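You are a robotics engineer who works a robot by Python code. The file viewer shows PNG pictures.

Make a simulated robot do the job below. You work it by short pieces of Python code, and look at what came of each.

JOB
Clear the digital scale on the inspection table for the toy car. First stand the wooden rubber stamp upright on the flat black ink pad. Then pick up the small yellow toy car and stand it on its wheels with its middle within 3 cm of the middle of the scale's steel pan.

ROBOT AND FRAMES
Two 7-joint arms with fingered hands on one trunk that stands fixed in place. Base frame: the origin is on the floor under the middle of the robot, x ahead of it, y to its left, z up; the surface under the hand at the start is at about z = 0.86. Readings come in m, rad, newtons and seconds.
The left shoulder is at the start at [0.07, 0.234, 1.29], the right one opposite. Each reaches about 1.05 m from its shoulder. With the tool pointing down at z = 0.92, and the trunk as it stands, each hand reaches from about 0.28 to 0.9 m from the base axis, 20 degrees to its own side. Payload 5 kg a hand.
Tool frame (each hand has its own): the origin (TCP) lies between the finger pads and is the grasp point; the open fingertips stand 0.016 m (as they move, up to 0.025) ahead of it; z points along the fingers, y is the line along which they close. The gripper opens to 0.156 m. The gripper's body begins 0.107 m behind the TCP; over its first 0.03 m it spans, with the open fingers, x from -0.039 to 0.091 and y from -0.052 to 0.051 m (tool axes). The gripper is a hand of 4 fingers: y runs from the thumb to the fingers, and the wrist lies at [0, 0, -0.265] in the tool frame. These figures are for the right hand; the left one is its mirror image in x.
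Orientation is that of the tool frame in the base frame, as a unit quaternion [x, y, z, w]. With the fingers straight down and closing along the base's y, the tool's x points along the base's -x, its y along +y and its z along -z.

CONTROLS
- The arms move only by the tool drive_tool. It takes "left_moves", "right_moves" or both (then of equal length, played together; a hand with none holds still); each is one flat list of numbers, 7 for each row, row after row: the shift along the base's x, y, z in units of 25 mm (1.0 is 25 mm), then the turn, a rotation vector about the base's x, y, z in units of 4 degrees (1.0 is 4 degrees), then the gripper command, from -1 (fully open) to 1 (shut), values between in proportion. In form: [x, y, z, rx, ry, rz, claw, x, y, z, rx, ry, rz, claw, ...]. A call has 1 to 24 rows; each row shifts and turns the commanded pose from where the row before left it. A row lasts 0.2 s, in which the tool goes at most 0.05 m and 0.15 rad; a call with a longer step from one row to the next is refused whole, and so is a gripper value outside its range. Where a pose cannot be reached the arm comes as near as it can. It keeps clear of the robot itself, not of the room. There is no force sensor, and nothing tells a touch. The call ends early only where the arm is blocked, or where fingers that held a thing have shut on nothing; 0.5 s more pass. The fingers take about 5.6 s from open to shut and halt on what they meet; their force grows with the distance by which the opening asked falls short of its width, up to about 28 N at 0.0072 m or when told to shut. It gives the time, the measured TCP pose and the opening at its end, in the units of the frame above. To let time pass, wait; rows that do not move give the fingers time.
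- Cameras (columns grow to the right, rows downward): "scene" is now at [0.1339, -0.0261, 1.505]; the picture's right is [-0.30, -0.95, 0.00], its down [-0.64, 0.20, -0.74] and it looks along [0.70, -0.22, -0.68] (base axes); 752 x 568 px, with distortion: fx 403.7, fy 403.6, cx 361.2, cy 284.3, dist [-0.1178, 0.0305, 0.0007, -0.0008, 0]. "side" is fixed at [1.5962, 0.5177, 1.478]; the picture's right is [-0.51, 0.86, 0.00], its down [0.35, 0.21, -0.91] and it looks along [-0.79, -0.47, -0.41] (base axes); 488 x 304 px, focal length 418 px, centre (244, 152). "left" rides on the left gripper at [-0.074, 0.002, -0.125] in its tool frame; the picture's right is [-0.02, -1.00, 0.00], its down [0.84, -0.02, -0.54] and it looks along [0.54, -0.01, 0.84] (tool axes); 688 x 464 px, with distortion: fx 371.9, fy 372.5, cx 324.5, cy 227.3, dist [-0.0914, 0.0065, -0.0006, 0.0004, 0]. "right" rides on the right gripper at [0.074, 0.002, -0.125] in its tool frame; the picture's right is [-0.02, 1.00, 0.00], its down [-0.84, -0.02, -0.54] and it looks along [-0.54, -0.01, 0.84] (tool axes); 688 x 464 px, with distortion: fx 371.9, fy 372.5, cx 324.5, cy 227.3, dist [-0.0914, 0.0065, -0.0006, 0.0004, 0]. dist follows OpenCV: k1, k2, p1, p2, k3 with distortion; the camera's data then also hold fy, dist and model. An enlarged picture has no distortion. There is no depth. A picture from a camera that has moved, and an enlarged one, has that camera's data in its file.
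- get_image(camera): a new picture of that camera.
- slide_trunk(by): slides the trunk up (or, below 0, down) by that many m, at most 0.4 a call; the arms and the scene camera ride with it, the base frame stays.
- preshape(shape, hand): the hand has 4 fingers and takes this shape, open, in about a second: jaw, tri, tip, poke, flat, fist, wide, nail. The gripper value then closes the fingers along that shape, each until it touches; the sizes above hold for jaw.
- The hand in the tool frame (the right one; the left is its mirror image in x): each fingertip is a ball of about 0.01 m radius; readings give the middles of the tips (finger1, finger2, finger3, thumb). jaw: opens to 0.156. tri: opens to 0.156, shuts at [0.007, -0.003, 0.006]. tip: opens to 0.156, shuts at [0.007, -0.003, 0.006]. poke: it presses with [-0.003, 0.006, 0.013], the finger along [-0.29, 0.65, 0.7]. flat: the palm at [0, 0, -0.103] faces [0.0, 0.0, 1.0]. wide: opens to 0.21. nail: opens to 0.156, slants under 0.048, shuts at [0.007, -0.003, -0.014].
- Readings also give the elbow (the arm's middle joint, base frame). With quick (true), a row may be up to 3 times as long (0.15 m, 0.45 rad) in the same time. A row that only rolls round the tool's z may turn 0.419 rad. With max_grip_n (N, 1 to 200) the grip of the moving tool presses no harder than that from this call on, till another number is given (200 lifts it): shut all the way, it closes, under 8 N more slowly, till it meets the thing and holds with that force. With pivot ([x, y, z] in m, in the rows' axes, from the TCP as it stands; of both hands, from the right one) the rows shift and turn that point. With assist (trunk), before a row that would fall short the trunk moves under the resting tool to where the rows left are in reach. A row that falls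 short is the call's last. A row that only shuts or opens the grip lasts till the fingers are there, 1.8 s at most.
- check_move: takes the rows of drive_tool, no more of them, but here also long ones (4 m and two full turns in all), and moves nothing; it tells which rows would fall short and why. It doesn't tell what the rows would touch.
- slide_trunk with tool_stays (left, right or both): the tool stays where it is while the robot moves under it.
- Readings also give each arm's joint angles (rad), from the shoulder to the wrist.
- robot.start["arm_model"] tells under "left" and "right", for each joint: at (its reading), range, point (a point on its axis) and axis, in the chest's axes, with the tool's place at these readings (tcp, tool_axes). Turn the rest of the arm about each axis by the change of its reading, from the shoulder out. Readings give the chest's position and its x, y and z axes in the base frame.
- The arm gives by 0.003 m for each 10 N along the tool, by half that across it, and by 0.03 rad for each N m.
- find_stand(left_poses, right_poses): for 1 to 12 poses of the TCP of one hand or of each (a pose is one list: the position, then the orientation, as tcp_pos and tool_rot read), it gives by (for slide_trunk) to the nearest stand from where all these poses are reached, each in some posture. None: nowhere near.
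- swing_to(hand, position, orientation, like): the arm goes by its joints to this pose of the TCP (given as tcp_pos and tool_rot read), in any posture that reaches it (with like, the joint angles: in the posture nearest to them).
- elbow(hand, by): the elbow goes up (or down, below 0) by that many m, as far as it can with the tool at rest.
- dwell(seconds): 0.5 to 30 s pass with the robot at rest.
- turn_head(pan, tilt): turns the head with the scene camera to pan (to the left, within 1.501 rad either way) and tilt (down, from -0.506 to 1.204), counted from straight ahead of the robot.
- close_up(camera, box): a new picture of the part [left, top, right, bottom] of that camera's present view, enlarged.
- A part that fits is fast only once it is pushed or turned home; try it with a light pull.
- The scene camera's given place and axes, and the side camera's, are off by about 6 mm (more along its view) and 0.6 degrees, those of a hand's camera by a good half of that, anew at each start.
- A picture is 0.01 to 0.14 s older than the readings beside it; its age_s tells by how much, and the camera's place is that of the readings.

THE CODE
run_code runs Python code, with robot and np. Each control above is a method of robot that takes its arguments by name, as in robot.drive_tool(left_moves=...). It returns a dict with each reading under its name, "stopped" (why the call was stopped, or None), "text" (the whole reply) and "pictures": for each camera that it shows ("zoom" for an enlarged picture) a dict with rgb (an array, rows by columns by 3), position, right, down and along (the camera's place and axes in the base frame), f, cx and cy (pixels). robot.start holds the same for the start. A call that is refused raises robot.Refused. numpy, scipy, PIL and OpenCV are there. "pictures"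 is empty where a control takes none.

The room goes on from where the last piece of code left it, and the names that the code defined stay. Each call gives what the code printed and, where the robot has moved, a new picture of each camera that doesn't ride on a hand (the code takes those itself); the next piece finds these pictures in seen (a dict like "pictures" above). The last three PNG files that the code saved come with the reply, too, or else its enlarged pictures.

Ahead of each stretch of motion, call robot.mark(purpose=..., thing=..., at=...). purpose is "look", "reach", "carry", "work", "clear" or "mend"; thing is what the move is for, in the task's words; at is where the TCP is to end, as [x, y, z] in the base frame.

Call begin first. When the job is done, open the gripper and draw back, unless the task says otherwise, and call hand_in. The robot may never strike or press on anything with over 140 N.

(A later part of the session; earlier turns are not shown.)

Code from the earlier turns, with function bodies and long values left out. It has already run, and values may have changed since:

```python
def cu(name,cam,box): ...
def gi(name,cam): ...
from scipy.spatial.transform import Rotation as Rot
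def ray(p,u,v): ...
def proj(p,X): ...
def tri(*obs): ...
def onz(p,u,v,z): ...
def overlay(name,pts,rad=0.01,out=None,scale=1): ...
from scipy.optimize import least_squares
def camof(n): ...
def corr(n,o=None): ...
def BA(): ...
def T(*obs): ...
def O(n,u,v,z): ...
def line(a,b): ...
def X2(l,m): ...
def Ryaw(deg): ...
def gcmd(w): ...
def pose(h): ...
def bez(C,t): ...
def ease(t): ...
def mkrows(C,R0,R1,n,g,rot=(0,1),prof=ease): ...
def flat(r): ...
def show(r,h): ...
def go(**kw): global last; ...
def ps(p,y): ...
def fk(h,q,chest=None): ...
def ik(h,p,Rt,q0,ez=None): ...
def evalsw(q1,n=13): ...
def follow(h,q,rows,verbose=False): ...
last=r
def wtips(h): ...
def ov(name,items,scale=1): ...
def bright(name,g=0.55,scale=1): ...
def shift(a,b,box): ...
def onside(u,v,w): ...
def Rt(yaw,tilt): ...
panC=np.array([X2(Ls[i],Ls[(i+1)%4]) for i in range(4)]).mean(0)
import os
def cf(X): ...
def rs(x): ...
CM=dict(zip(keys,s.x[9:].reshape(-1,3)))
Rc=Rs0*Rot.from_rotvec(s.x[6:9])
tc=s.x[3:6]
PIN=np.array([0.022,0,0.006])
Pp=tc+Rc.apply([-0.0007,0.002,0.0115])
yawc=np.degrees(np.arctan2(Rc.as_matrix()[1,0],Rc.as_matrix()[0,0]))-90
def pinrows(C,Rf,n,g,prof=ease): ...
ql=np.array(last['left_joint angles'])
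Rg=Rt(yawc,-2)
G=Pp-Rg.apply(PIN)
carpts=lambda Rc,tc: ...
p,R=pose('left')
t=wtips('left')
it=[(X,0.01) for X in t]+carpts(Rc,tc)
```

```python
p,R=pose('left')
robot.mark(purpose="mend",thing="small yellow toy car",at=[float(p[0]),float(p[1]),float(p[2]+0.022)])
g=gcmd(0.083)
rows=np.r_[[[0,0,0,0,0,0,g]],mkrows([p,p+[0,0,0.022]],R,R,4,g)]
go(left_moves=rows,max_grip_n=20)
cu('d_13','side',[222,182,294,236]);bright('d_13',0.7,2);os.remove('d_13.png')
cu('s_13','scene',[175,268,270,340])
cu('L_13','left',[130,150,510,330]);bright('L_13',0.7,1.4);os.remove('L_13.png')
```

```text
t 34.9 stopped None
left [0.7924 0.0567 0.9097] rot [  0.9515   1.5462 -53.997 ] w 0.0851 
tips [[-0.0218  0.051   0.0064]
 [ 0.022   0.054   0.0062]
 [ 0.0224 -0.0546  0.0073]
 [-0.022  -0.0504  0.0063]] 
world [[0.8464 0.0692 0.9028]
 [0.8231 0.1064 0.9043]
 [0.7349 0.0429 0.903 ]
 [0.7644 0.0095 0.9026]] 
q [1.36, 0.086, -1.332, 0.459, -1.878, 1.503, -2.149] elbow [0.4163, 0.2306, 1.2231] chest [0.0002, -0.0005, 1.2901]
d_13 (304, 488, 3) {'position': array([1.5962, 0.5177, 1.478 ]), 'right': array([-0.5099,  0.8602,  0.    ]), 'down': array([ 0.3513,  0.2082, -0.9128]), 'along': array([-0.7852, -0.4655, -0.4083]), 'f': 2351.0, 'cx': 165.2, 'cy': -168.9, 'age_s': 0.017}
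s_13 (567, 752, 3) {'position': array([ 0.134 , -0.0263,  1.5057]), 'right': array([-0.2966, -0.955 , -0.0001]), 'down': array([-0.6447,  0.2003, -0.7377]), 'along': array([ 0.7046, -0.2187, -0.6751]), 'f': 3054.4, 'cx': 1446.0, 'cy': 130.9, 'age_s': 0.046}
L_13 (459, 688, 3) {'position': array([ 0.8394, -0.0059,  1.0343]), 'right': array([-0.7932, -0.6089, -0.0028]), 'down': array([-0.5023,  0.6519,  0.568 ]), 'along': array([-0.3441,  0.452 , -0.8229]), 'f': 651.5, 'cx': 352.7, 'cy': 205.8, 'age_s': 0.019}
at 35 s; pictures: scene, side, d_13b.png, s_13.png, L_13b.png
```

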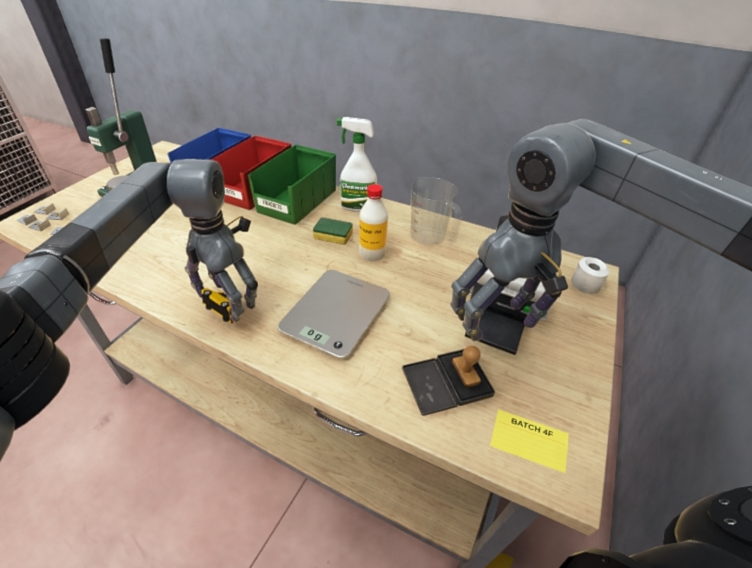

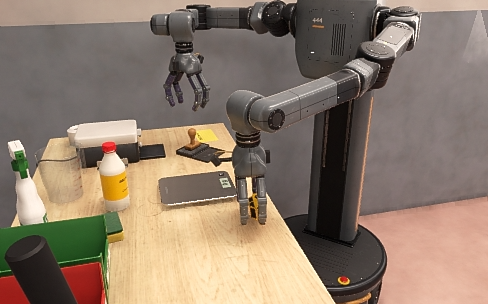

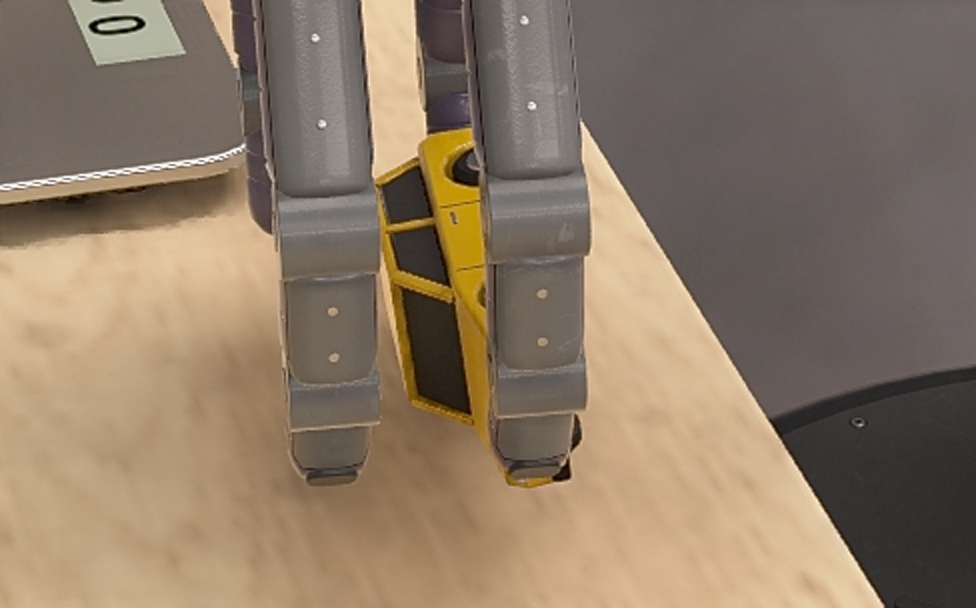

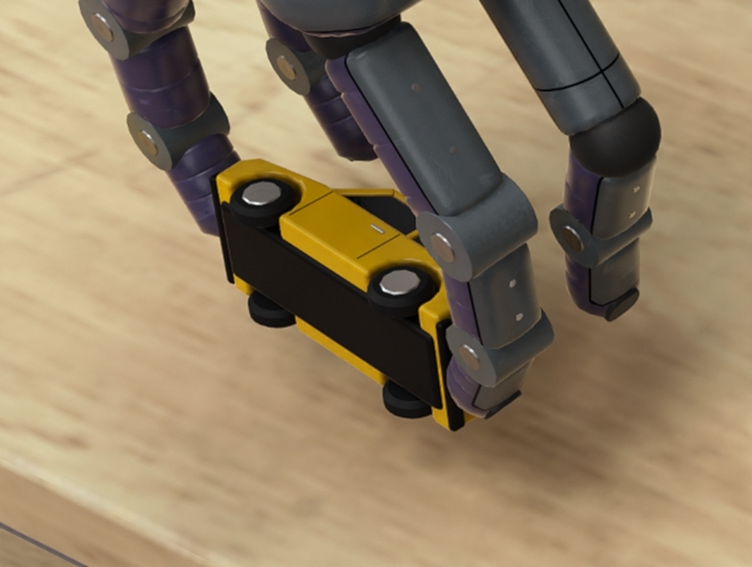

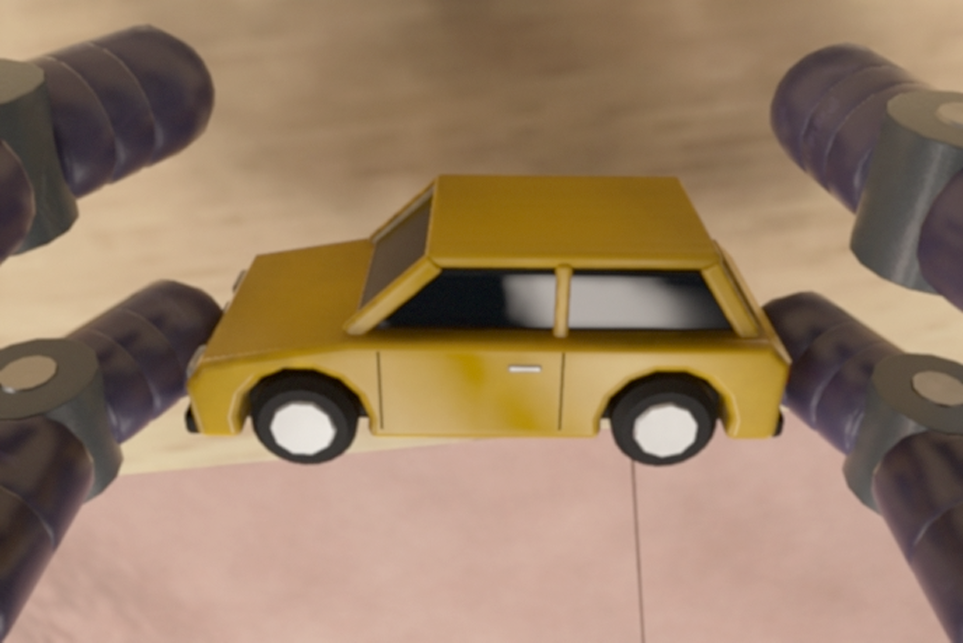

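```python
p,R=pose('left');P0=p+R.apply(PIN)
fwd=np.array([1,-1])/np.sqrt(2);PD=panC+0.005*fwd
Rerr=Rt(yawc,-2).inv()*R
def Rf(t):
    e=ease((t-0.05)/0.95);return Rt(yawc+(-45-yawc)*e,-2+81*e)*Rot.from_rotvec(Rerr.as_rotvec()*(1-e))
g=gcmd(0.0795)
rows=pinrows([P0,[P0[0],P0[1]-0.02,0.945],[*PD,0.95],[*PD,0.915]],Rf,20,g)
c=robot.check_move(left_moves=flat(np.r_[rows,[[0,0,-0.8,0,0,0,g]]]));print(c['text'],np.linalg.norm(rows[:,:3],axis=1).max()*.025,np.linalg.norm(rows[:,3:6],axis=1).max()*4)
if 'short' not in c['text']:
    robot.mark(purpose="carry",thing="small yellow toy car",at=[float(x) for x in np.array([*PD,0.896])-Rf(1).apply(PIN)])
    go(left_moves=rows)
    cu('d_14','side',[153,145,263,215]);bright('d_14',0.7,2);os.remove('d_14.png')
    cu('s_14','scene',[260,245,400,365])
    cu('L_14','left',[130,150,510,330]);bright('L_14',0.7,1.4);os.remove('L_14.png')
```

```text
every row is in reach
left fingertips at the last pose, as now bent (base frame): [[0.77, -0.14, 0.939], [0.766, -0.132, 0.895], [0.69, -0.21, 0.896], [0.698, -0.212, 0.939]] 0.019649758446286747 6.707223232320583
t 39.4 stopped None
left [ 0.727  -0.169   0.9362] rot [-30.9681 -74.1204 -37.5679] w 0.0822 
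tips [[-0.0222  0.0491  0.0063]
 [ 0.0211  0.0526  0.0059]
 [ 0.0224 -0.0535  0.0057]
 [-0.0218 -0.0487  0.0068]] 
world [[ 0.7693 -0.1418  0.9566]
 [ 0.7654 -0.1331  0.9142]
 [ 0.6898 -0.2076  0.9133]
 [ 0.7003 -0.2111  0.9564]] 
q [0.637, 0.41, -0.997, 1.452, -2.484, 0.168, -1.485] elbow [0.2834, 0.3477, 1.0334] chest [0.0001, -0.0004, 1.2901]
d_14 (304, 488, 3) {'position': array([1.5962, 0.5177, 1.478 ]), 'right': array([-0.5099,  0.8602,  0.    ]), 'down': array([ 0.3513,  0.2082, -0.9128]), 'along': array([-0.7852, -0.4655, -0.4083]), 'f': 1813.6, 'cx': 400.3, 'cy': 30.4, 'age_s': 0.036}
s_14 (567, 752, 3) {'position': array([ 0.1339, -0.0262,  1.5057]), 'right': array([-0.2966, -0.955 , -0.0001]), 'down': array([-0.6446,  0.2003, -0.7378]), 'along': array([ 0.7046, -0.2188, -0.675 ]), 'f': 1887.5, 'cx': 523.9, 'cy': 185.4, 'age_s': 0.032}
L_14 (459, 688, 3) {'position': array([ 0.6539, -0.0912,  1.0359]), 'right': array([-0.7038, -0.7099,  0.0271]), 'down': array([-0.5112,  0.4795, -0.7133]), 'along': array([ 0.4934, -0.5158, -0.7004]), 'f': 651.5, 'cx': 352.7, 'cy': 205.8, 'age_s': 0.038}
at 39 s; pictures: scene, side, d_14b.png, s_14.png, L_14b.png
```

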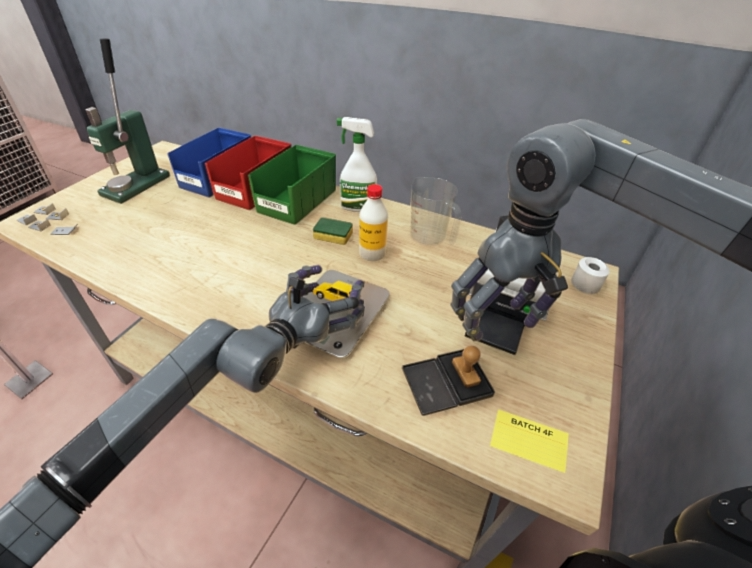

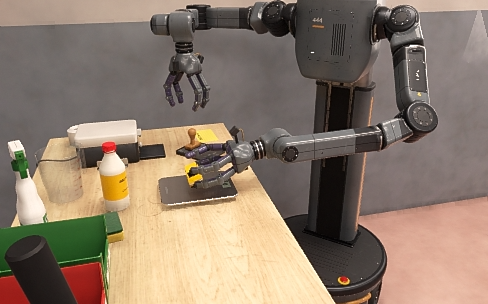

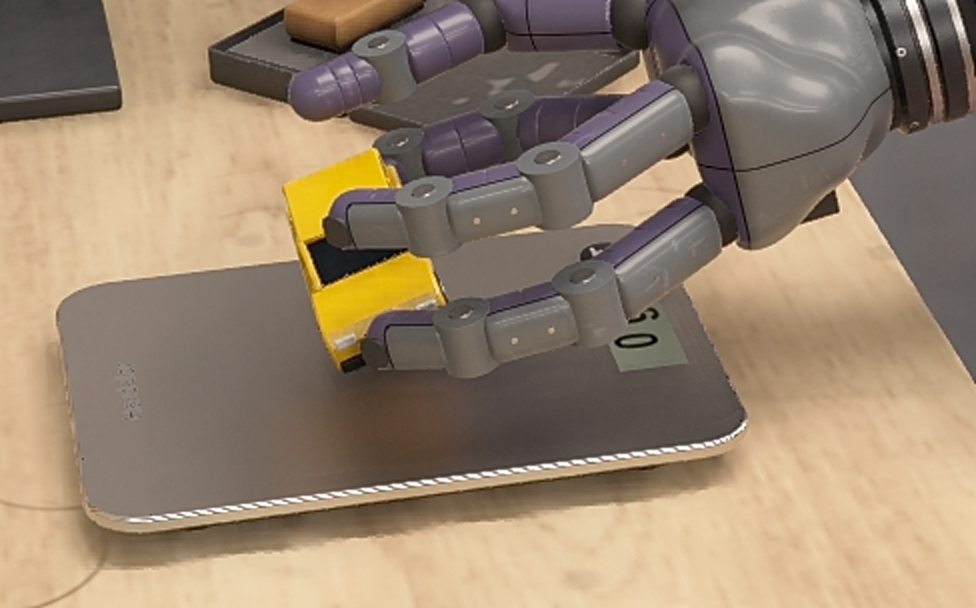

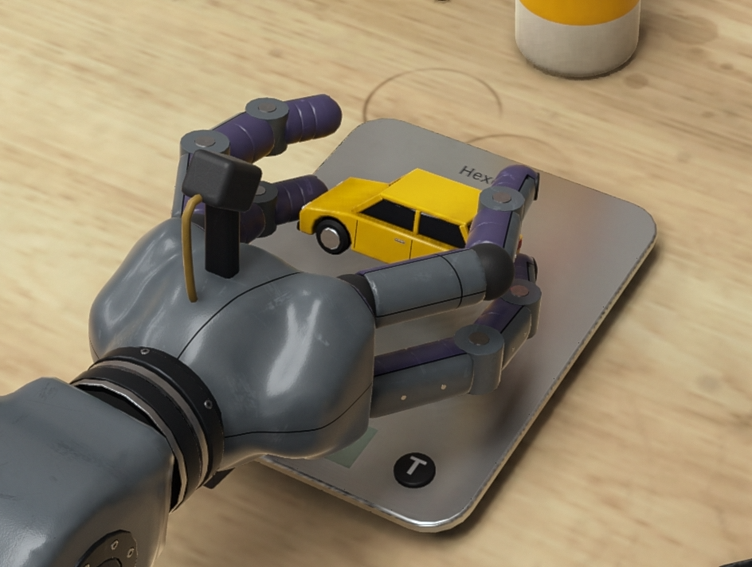

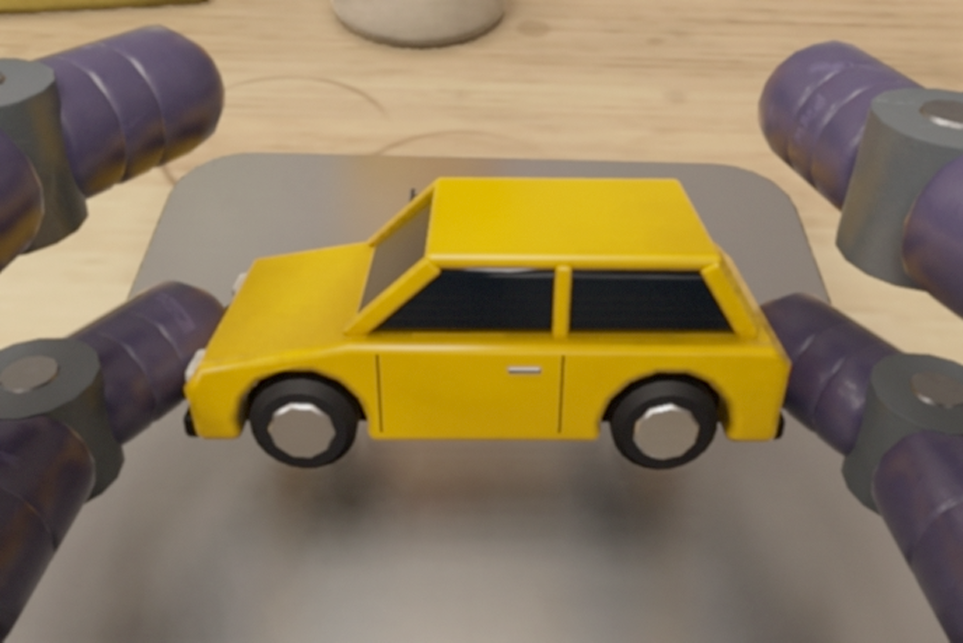

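```python
def fitcar(obs,R0,t0):
    C={n:corr(n) for n in set(o[0] for o in obs)}
    def f(x):
        R_=R0*Rot.from_rotvec(x[3:]);r=[]
        for n,u,v,k,s in obs:
            X=R_.apply(CM[k]*[1,s,1])+x[:3];c=C[n];r+=list((proj(c,X)-(u,v))*((X-c['position'])@c['along'])/c['f'])
        return np.array(r)
    s=least_squares(f,np.r_[t0,0,0,0],x_scale=0.01);print('rms',np.sqrt(np.mean(s.fun**2)))
    return R0*Rot.from_rotvec(s.x[3:]),s.x[:3]
obs=[('L_14',u/1.4,v/1.4,k,s) for u,v,k,s in [(301,429,'hubF',1),(666,431,'hubR',1),(524,370,'handle',1),(428,259,'roofF',1),(718,261,'roofR',1),(438,179,'roofF',-1),(679,180,'roofR',-1),(195,364,'head',1),(237,288,'head',-1),(352,331,'wsb',1),(372,243,'wsb',-1)]]
obs+=[('s_14',329,239,'hubF',1),('s_14',399,241,'handle',1),('s_14',415,168,'roofF',-1),('s_14',383,194,'roofF',1)]
obs+=[('d_14',u/2,v/2,k,s) for u,v,k,s in [(283,185,'roofR',-1),(374,149,'roofR',1),(299,242,'roofF',-1),(346,341,'head',-1),(425,306,'head',1),(344,368,'bumpF',-1)]]
Rn,tn=fitcar(obs,Rot.from_euler('ZYX',[45,0,15],degrees=True),[*PD,0.9])
print(tn,Rn.as_euler('ZYX',degrees=True))
wh=np.array([[sx*0.0284,sy*0.0208,0] for sx in(1,-1) for sy in (1,-1)]);print(tn+Rn.apply(wh))
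print('tips in car',Rn.inv().apply(wtips('left')-tn))
```

```text
rms 0.0006820432018869131
[ 0.7292 -0.1677  0.9022] [45.7661  0.0297 16.8121]
[[ 0.7347 -0.1335  0.9082]
 [ 0.7632 -0.1613  0.8961]
 [ 0.6951 -0.1742  0.9082]
 [ 0.7236 -0.202   0.8962]]
tips in car [[ 0.0465  0.0055  0.0552]
 [ 0.0501  0.0018  0.012 ]
 [-0.056   0.0035  0.0105]
 [-0.0513  0.0065  0.0546]]
at 39 s; pictures: none, as the robot has not moved
```

```python
p,R=pose('left')
def intool(n,u,v,y,p,R):
    o,d=ray(corr(n),u,v);o=R.inv().apply(o-p);d=R.inv().apply(d);return o+d*(y-o[1])/d[1]
bx=[intool('d_14',u/2,v/2,y,p,R) for u,v in [(838,213),(805,222)] for y in (0.01,0.02)];print(np.array(bx))
piv=(tn+Rn.apply(wh))[[1,3]].mean(0)
dR=Rot.from_rotvec(-np.radians(3)*Rn.apply([1,0,0]))
pe=piv+dR.apply(p-piv)+[0,0,0.8782-piv[2]];Re=dR*R
print(pe,(dR*Rn).as_euler('ZYX',degrees=True))
for X in bx+[[0.042,0,-0.107],[0.035,-0.055,-0.085],[0.032,0.053,0.006]]:
    w=pe+Re.apply(X);print(w,'from pan centre',(w[:2]-panC)@fwd)
```

```text
[[ 0.0493  0.01   -0.1521]
 [ 0.0436  0.02   -0.1506]
 [ 0.0488  0.01   -0.1401]
 [ 0.0431  0.02   -0.1387]]
[ 0.7255 -0.1676  0.9171] [45.7661  0.0297 13.8121]
[ 0.6213 -0.0488  0.8907] from pan centre -0.15693022825110892
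[ 0.6301 -0.0434  0.896 ] from pan centre -0.1545388033980994
[ 0.6297 -0.0572  0.8894] from pan centre -0.14495950993214812
[ 0.6384 -0.0518  0.8947] from pan centre -0.14267787086324388
[ 0.6465 -0.0882  0.8913] from pan centre -0.11122905527729056
[ 0.6236 -0.1432  0.8951] from pan centre -0.08856866450121686
[ 0.7639 -0.1311  0.8844] from pan centre 0.002138513248396343
at 39 s; pictures: none, as the robot has not moved
```

```python
robot.mark(purpose="carry",thing="small yellow toy car",at=[float(x) for x in pe])
go(left_moves=mkrows([p,pe],R,Re,5,g))
cu('d_15','side',[153,145,263,215]);bright('d_15',0.7,2);os.remove('d_15.png')
gi('L15','left')
cu('L_15','left',[130,150,510,330]);bright('L_15',0.7,1.4);os.remove('L_15.png')
```

```text
t 40.8 stopped None
left [ 0.7256 -0.1685  0.919 ] rot [-32.0415 -77.1038 -37.0201] w 0.082 
tips [[-0.0222  0.0491  0.0063]
 [ 0.0211  0.0526  0.0059]
 [ 0.0219 -0.0526  0.0058]
 [-0.0218 -0.0487  0.0068]] 
world [[ 0.7671 -0.1405  0.94  ]
 [ 0.7648 -0.1333  0.8972]
 [ 0.6901 -0.2075  0.8965]
 [ 0.6981 -0.2099  0.9396]] 
q [0.627, 0.407, -1.028, 1.398, -2.492, 0.045, -1.484] elbow [0.2768, 0.3476, 1.0272] chest [0.0001, -0.0004, 1.2902]
d_15 (304, 488, 3) {'position': array([1.5962, 0.5177, 1.478 ]), 'right': array([-0.5099,  0.8602,  0.    ]), 'down': array([ 0.3513,  0.2082, -0.9128]), 'along': array([-0.7852, -0.4655, -0.4083]), 'f': 1813.6, 'cx': 400.3, 'cy': 30.4, 'age_s': 0.041}
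L15 (464, 688, 3) {'position': array([ 0.6477, -0.0868,  1.0104]), 'right': array([-0.7057, -0.7081,  0.0252]), 'down': array([-0.4819,  0.4537, -0.7496]), 'along': array([ 0.5193, -0.5412, -0.6614]), 'f': 371.9, 'cx': 324.5, 'cy': 227.3, 'fy': 372.5, 'dist': array([-0.0914,  0.0065, -0.0006,  0.0004,  0.    ]), 'model': 'radial', 'age_s': 0.043}
L_15 (459, 688, 3) {'position': array([ 0.6477, -0.0868,  1.0104]), 'right': array([-0.7057, -0.7081,  0.0252]), 'down': array([-0.4819,  0.4537, -0.7496]), 'along': array([ 0.5193, -0.5412, -0.6614]), 'f': 651.5, 'cx': 352.7, 'cy': 205.8, 'age_s': 0.043}
at 41 s; pictures: scene, side, d_15b.png, L15.png, L_15b.png
```

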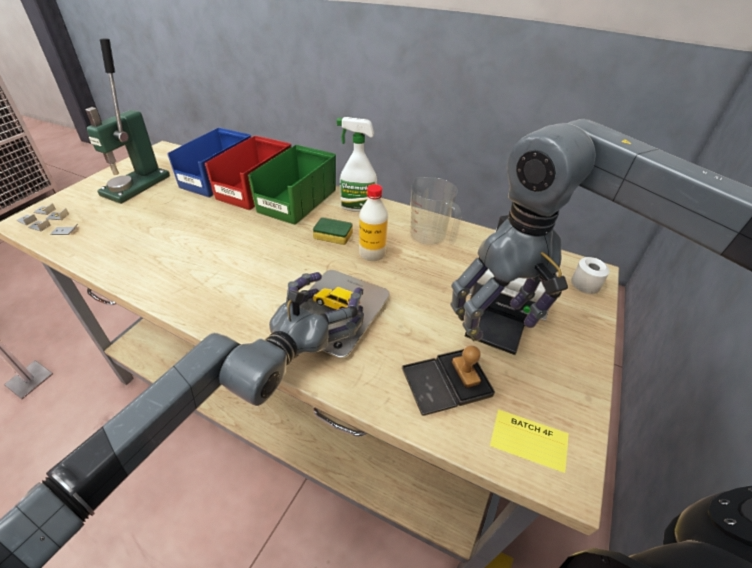

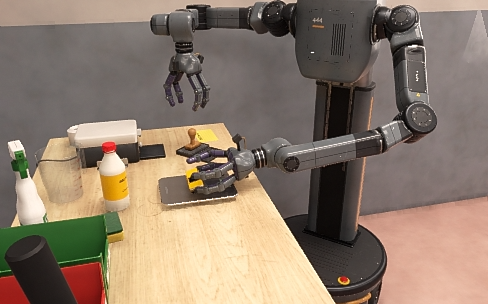

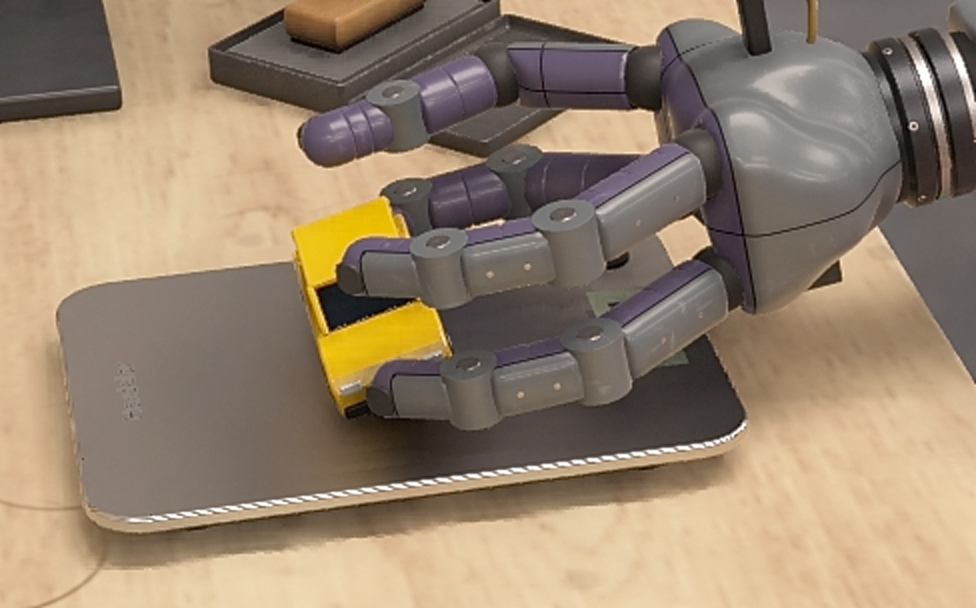

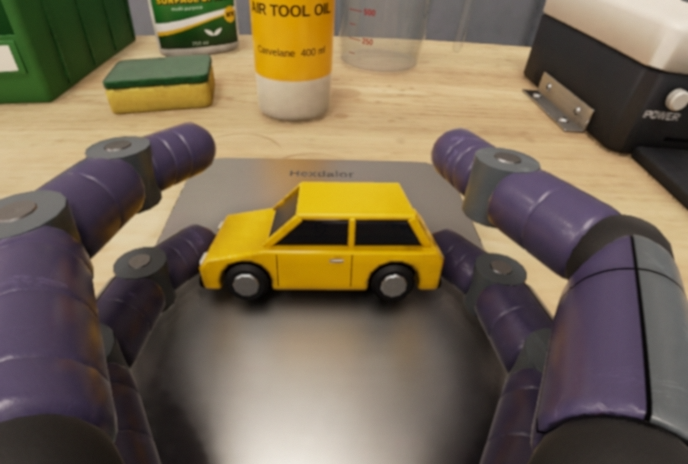

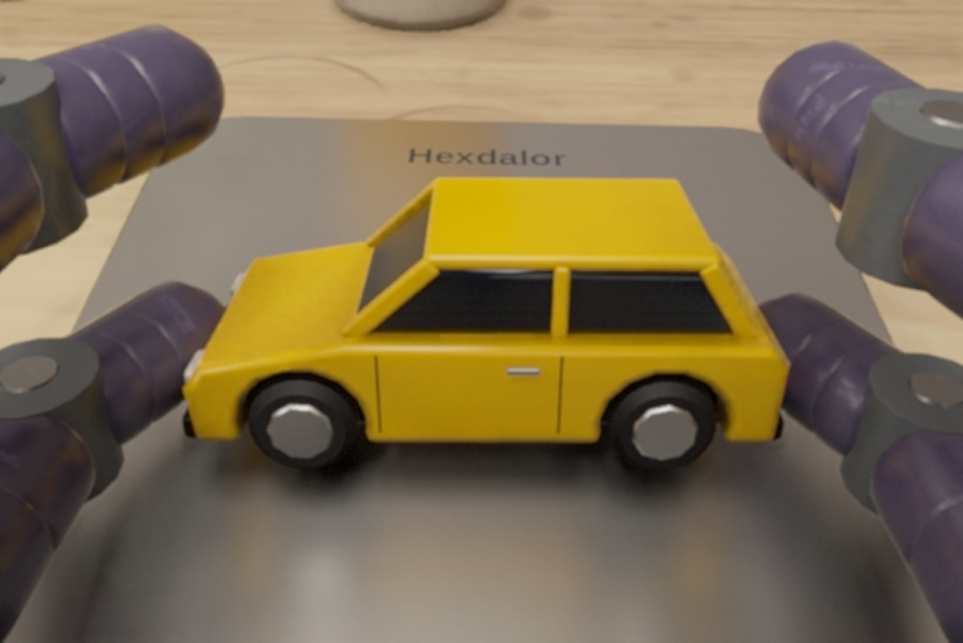

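```python
p,R=pose('left')
robot.mark(purpose="carry",thing="small yellow toy car",at=[float(p[0]),float(p[1]),float(p[2]-0.003)])
rows=[[0,0,-0.06,0,0,0,g],[0,0,-0.04,0,0,0,g],[0,0,-0.02,0,0,0,gcmd(0.085)],[0,0,0,0,0,0,gcmd(0.104)]]
go(left_moves=rows)
cu('d_16','side',[153,145,263,215]);bright('d_16',0.7,2);os.remove('d_16.png')
cu('L_16','left',[130,150,510,330])
```

```text
t 45.3 stopped None
left [ 0.7255 -0.1685  0.9154] rot [-31.9051 -76.955  -37.0099] w 0.1027 
tips [[-0.0222  0.061   0.0066]
 [ 0.0224  0.061   0.0055]
 [ 0.0215 -0.0613  0.0065]
 [-0.0224 -0.0617  0.0068]] 
world [[ 0.7756 -0.1323  0.9364]
 [ 0.7701 -0.1269  0.8924]
 [ 0.6844 -0.2141  0.8932]
 [ 0.689  -0.2192  0.9366]] 
q [0.627, 0.405, -1.033, 1.391, -2.494, 0.038, -1.484] elbow [0.2775, 0.3451, 1.0313] chest [0.0001, -0.0004, 1.2902]
d_16 (304, 488, 3) {'position': array([1.5962, 0.5177, 1.478 ]), 'right': array([-0.5099,  0.8602,  0.    ]), 'down': array([ 0.3513,  0.2082, -0.9128]), 'along': array([-0.7852, -0.4655, -0.4083]), 'f': 1813.6, 'cx': 400.3, 'cy': 30.4, 'age_s': 0.033}
L_16 (459, 688, 3) {'position': array([ 0.6484, -0.0873,  1.0075]), 'right': array([-0.7051, -0.7087,  0.0251]), 'down': array([-0.4823,  0.4533, -0.7496]), 'along': array([ 0.5198, -0.5406, -0.6615]), 'f': 651.5, 'cx': 352.7, 'cy': 205.8, 'age_s': 0.036}
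at 45 s; pictures: scene, side, d_16b.png, L_16.png
```

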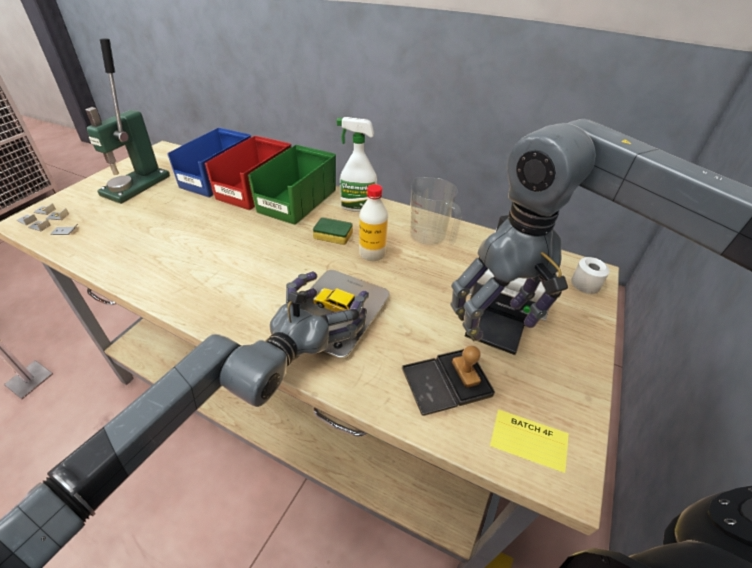

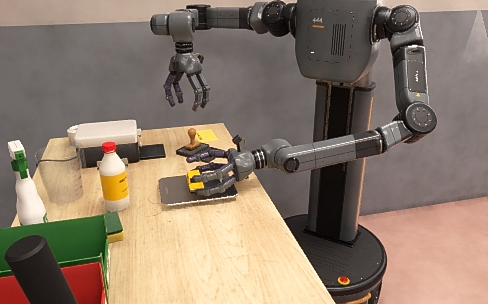

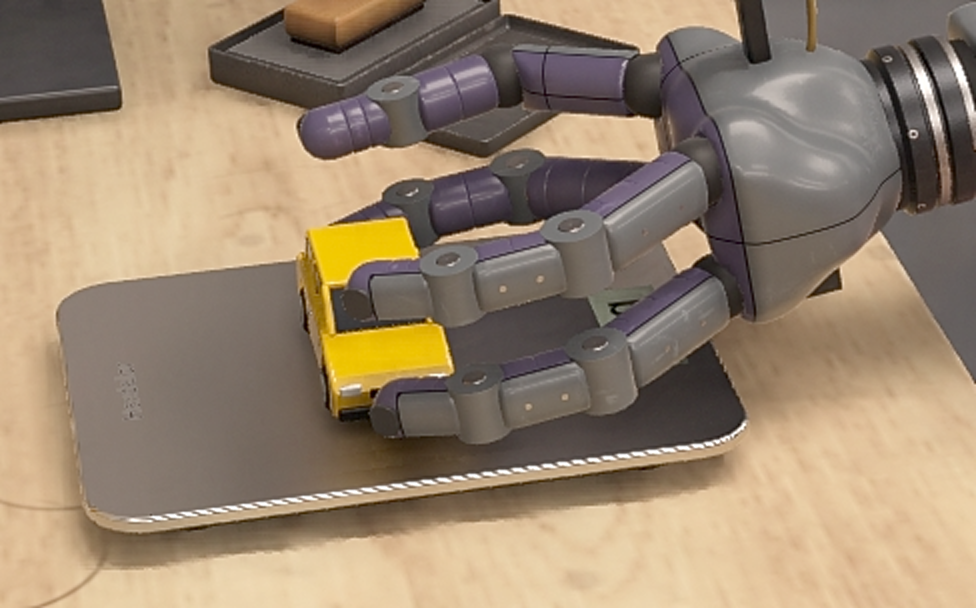

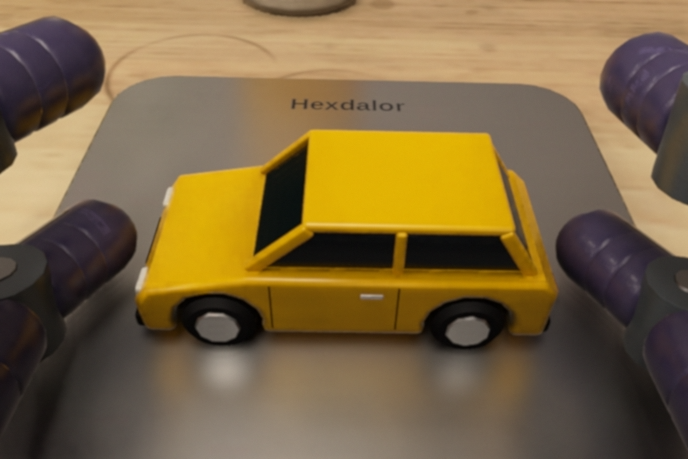

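```python
p,R=pose('left');end=[0.655,-0.085,1.06]
rows=mkrows([p,p+[-0.005,0.005,0.09],end],R,Rt(-45,65),10,-1,rot=(0.1,1))
c=robot.check_move(left_moves=flat(rows));print(c['text'])
if 'short' not in c['text']:
    robot.mark(purpose="clear",thing="small yellow toy car",at=end)
    go(left_moves=rows)
    cu('s_17','scene',[270,255,400,365]);cu('d_17','side',[153,150,243,212]);bright('d_17',0.9,2);os.remove('d_17.png');cu('s_18','scene',[400,310,530,415])
```

```text
every row is in reach
left fingertips at the last pose, as now bent (base frame): [[0.709, -0.052, 1.078], [0.695, -0.038, 1.038], [0.609, -0.125, 1.038], [0.621, -0.138, 1.078]]
t 47.8 stopped None
left [ 0.6545 -0.0838  1.0597] rot [-25.5237 -61.703  -40.0202] w 0.1552 
tips [[-0.0224  0.0863  0.0063]
 [ 0.0221  0.0886  0.0058]
 [ 0.0217 -0.0876  0.0061]
 [-0.0222 -0.0879  0.0066]] 
world [[ 0.7262 -0.0335  1.0775]
 [ 0.7144 -0.0184  1.0373]
 [ 0.59   -0.1432  1.0373]
 [ 0.6031 -0.1567  1.077 ]] 
q [0.606, 0.648, -0.75, 1.962, -2.358, 0.766, -1.433] elbow [0.259, 0.4263, 1.0658] chest [0.0001, -0.0005, 1.2904]
s_17 (567, 752, 3) {'position': array([ 0.1339, -0.0263,  1.506 ]), 'right': array([-0.2966, -0.955 , -0.0002]), 'down': array([-0.6446,  0.2003, -0.7378]), 'along': array([ 0.7046, -0.2188, -0.675 ]), 'f': 2062.6, 'cx': 511.6, 'cy': 150.5, 'age_s': 0.038}
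d_17 (304, 488, 3) {'position': array([1.5962, 0.5177, 1.478 ]), 'right': array([-0.5099,  0.8602,  0.    ]), 'down': array([ 0.3513,  0.2082, -0.9128]), 'along': array([-0.7852, -0.4655, -0.4083]), 'f': 2047.7, 'cx': 469.5, 'cy': 9.8, 'age_s': 0.042}
s_18 (567, 752, 3) {'position': array([ 0.1339, -0.0263,  1.506 ]), 'right': array([-0.2966, -0.955 , -0.0002]), 'down': array([-0.6446,  0.2003, -0.7378]), 'along': array([ 0.7046, -0.2188, -0.675 ]), 'f': 2092.9, 'cx': -177.3, 'cy': -133.3, 'age_s': 0.038}
at 48 s; pictures: scene, side, s_17.png, d_17b.png, s_18.png
```

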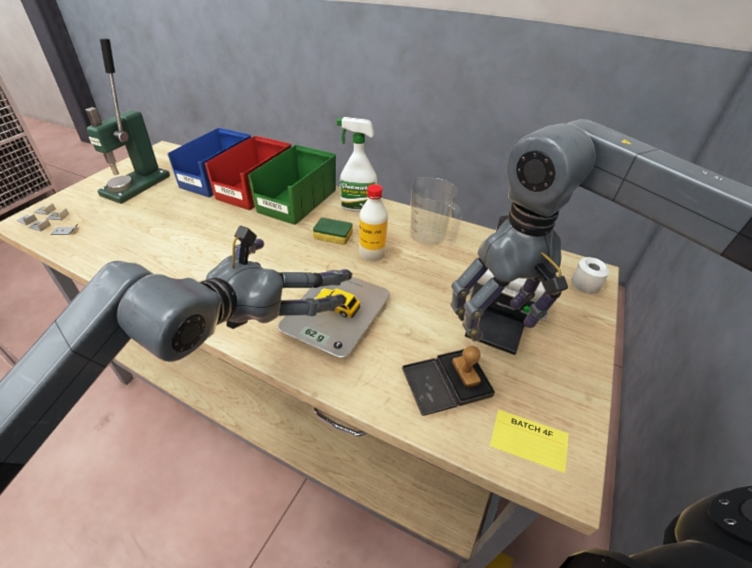

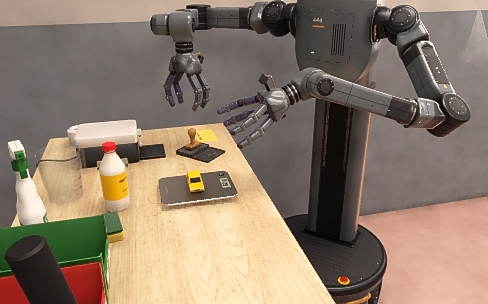

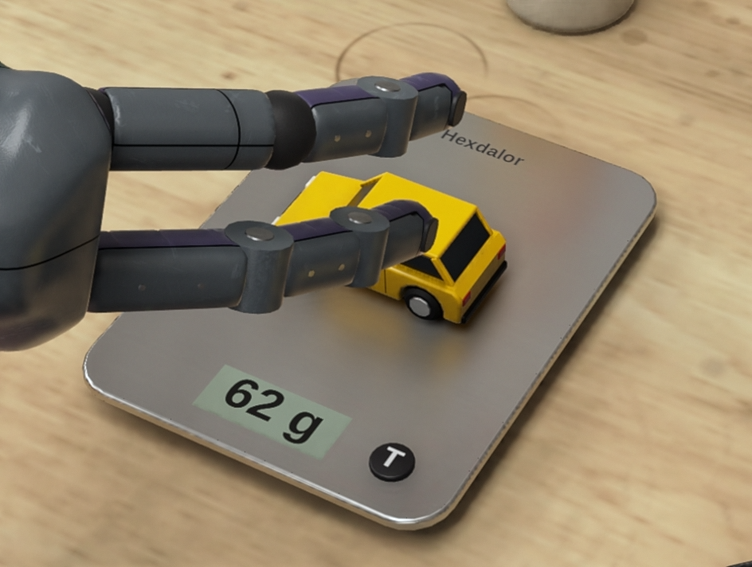

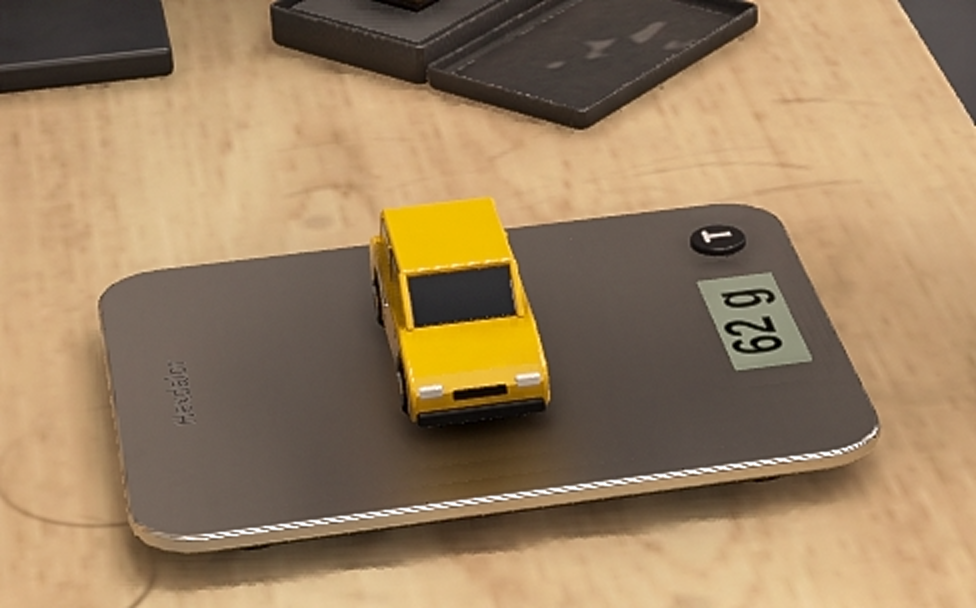

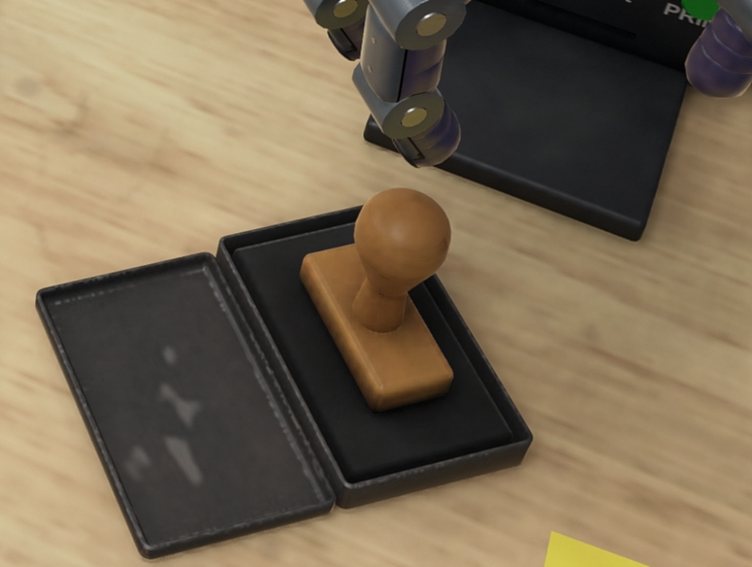

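```python
obs=[('d_17',u/2,v/2,k,s) for u,v,k,s in [(382,210,'roofR',-1),(493,198,'roofR',1),(400,272,'roofF',-1),(514,259,'roofF',1),(431,391,'head',-1),(528,378,'head',1),(416,420,'bumpF',-1),(545,405,'bumpF',1)]]
obs+=[('s_17',420,307,'hubR',1),('s_17',477,207,'roofR',-1),('s_17',437,258,'roofR',1),('s_17',387,172,'roofF',-1)]
Rn,tn=fitcar(obs,Rot.from_euler('z',45,degrees=True),[*panC,0.8785])
print(tn,Rn.as_euler('ZYX',degrees=True),'off centre',np.linalg.norm(tn[:2]-panC))
```

```text
rms 0.0003214521048481468
[ 0.7314 -0.1705  0.8783] [44.9327 -0.6874 -1.0608] off centre 0.007226872241252422
at 48 s; pictures: none, as the robot has not moved
```

Request:
hand_in()

```text
Handed in.
```

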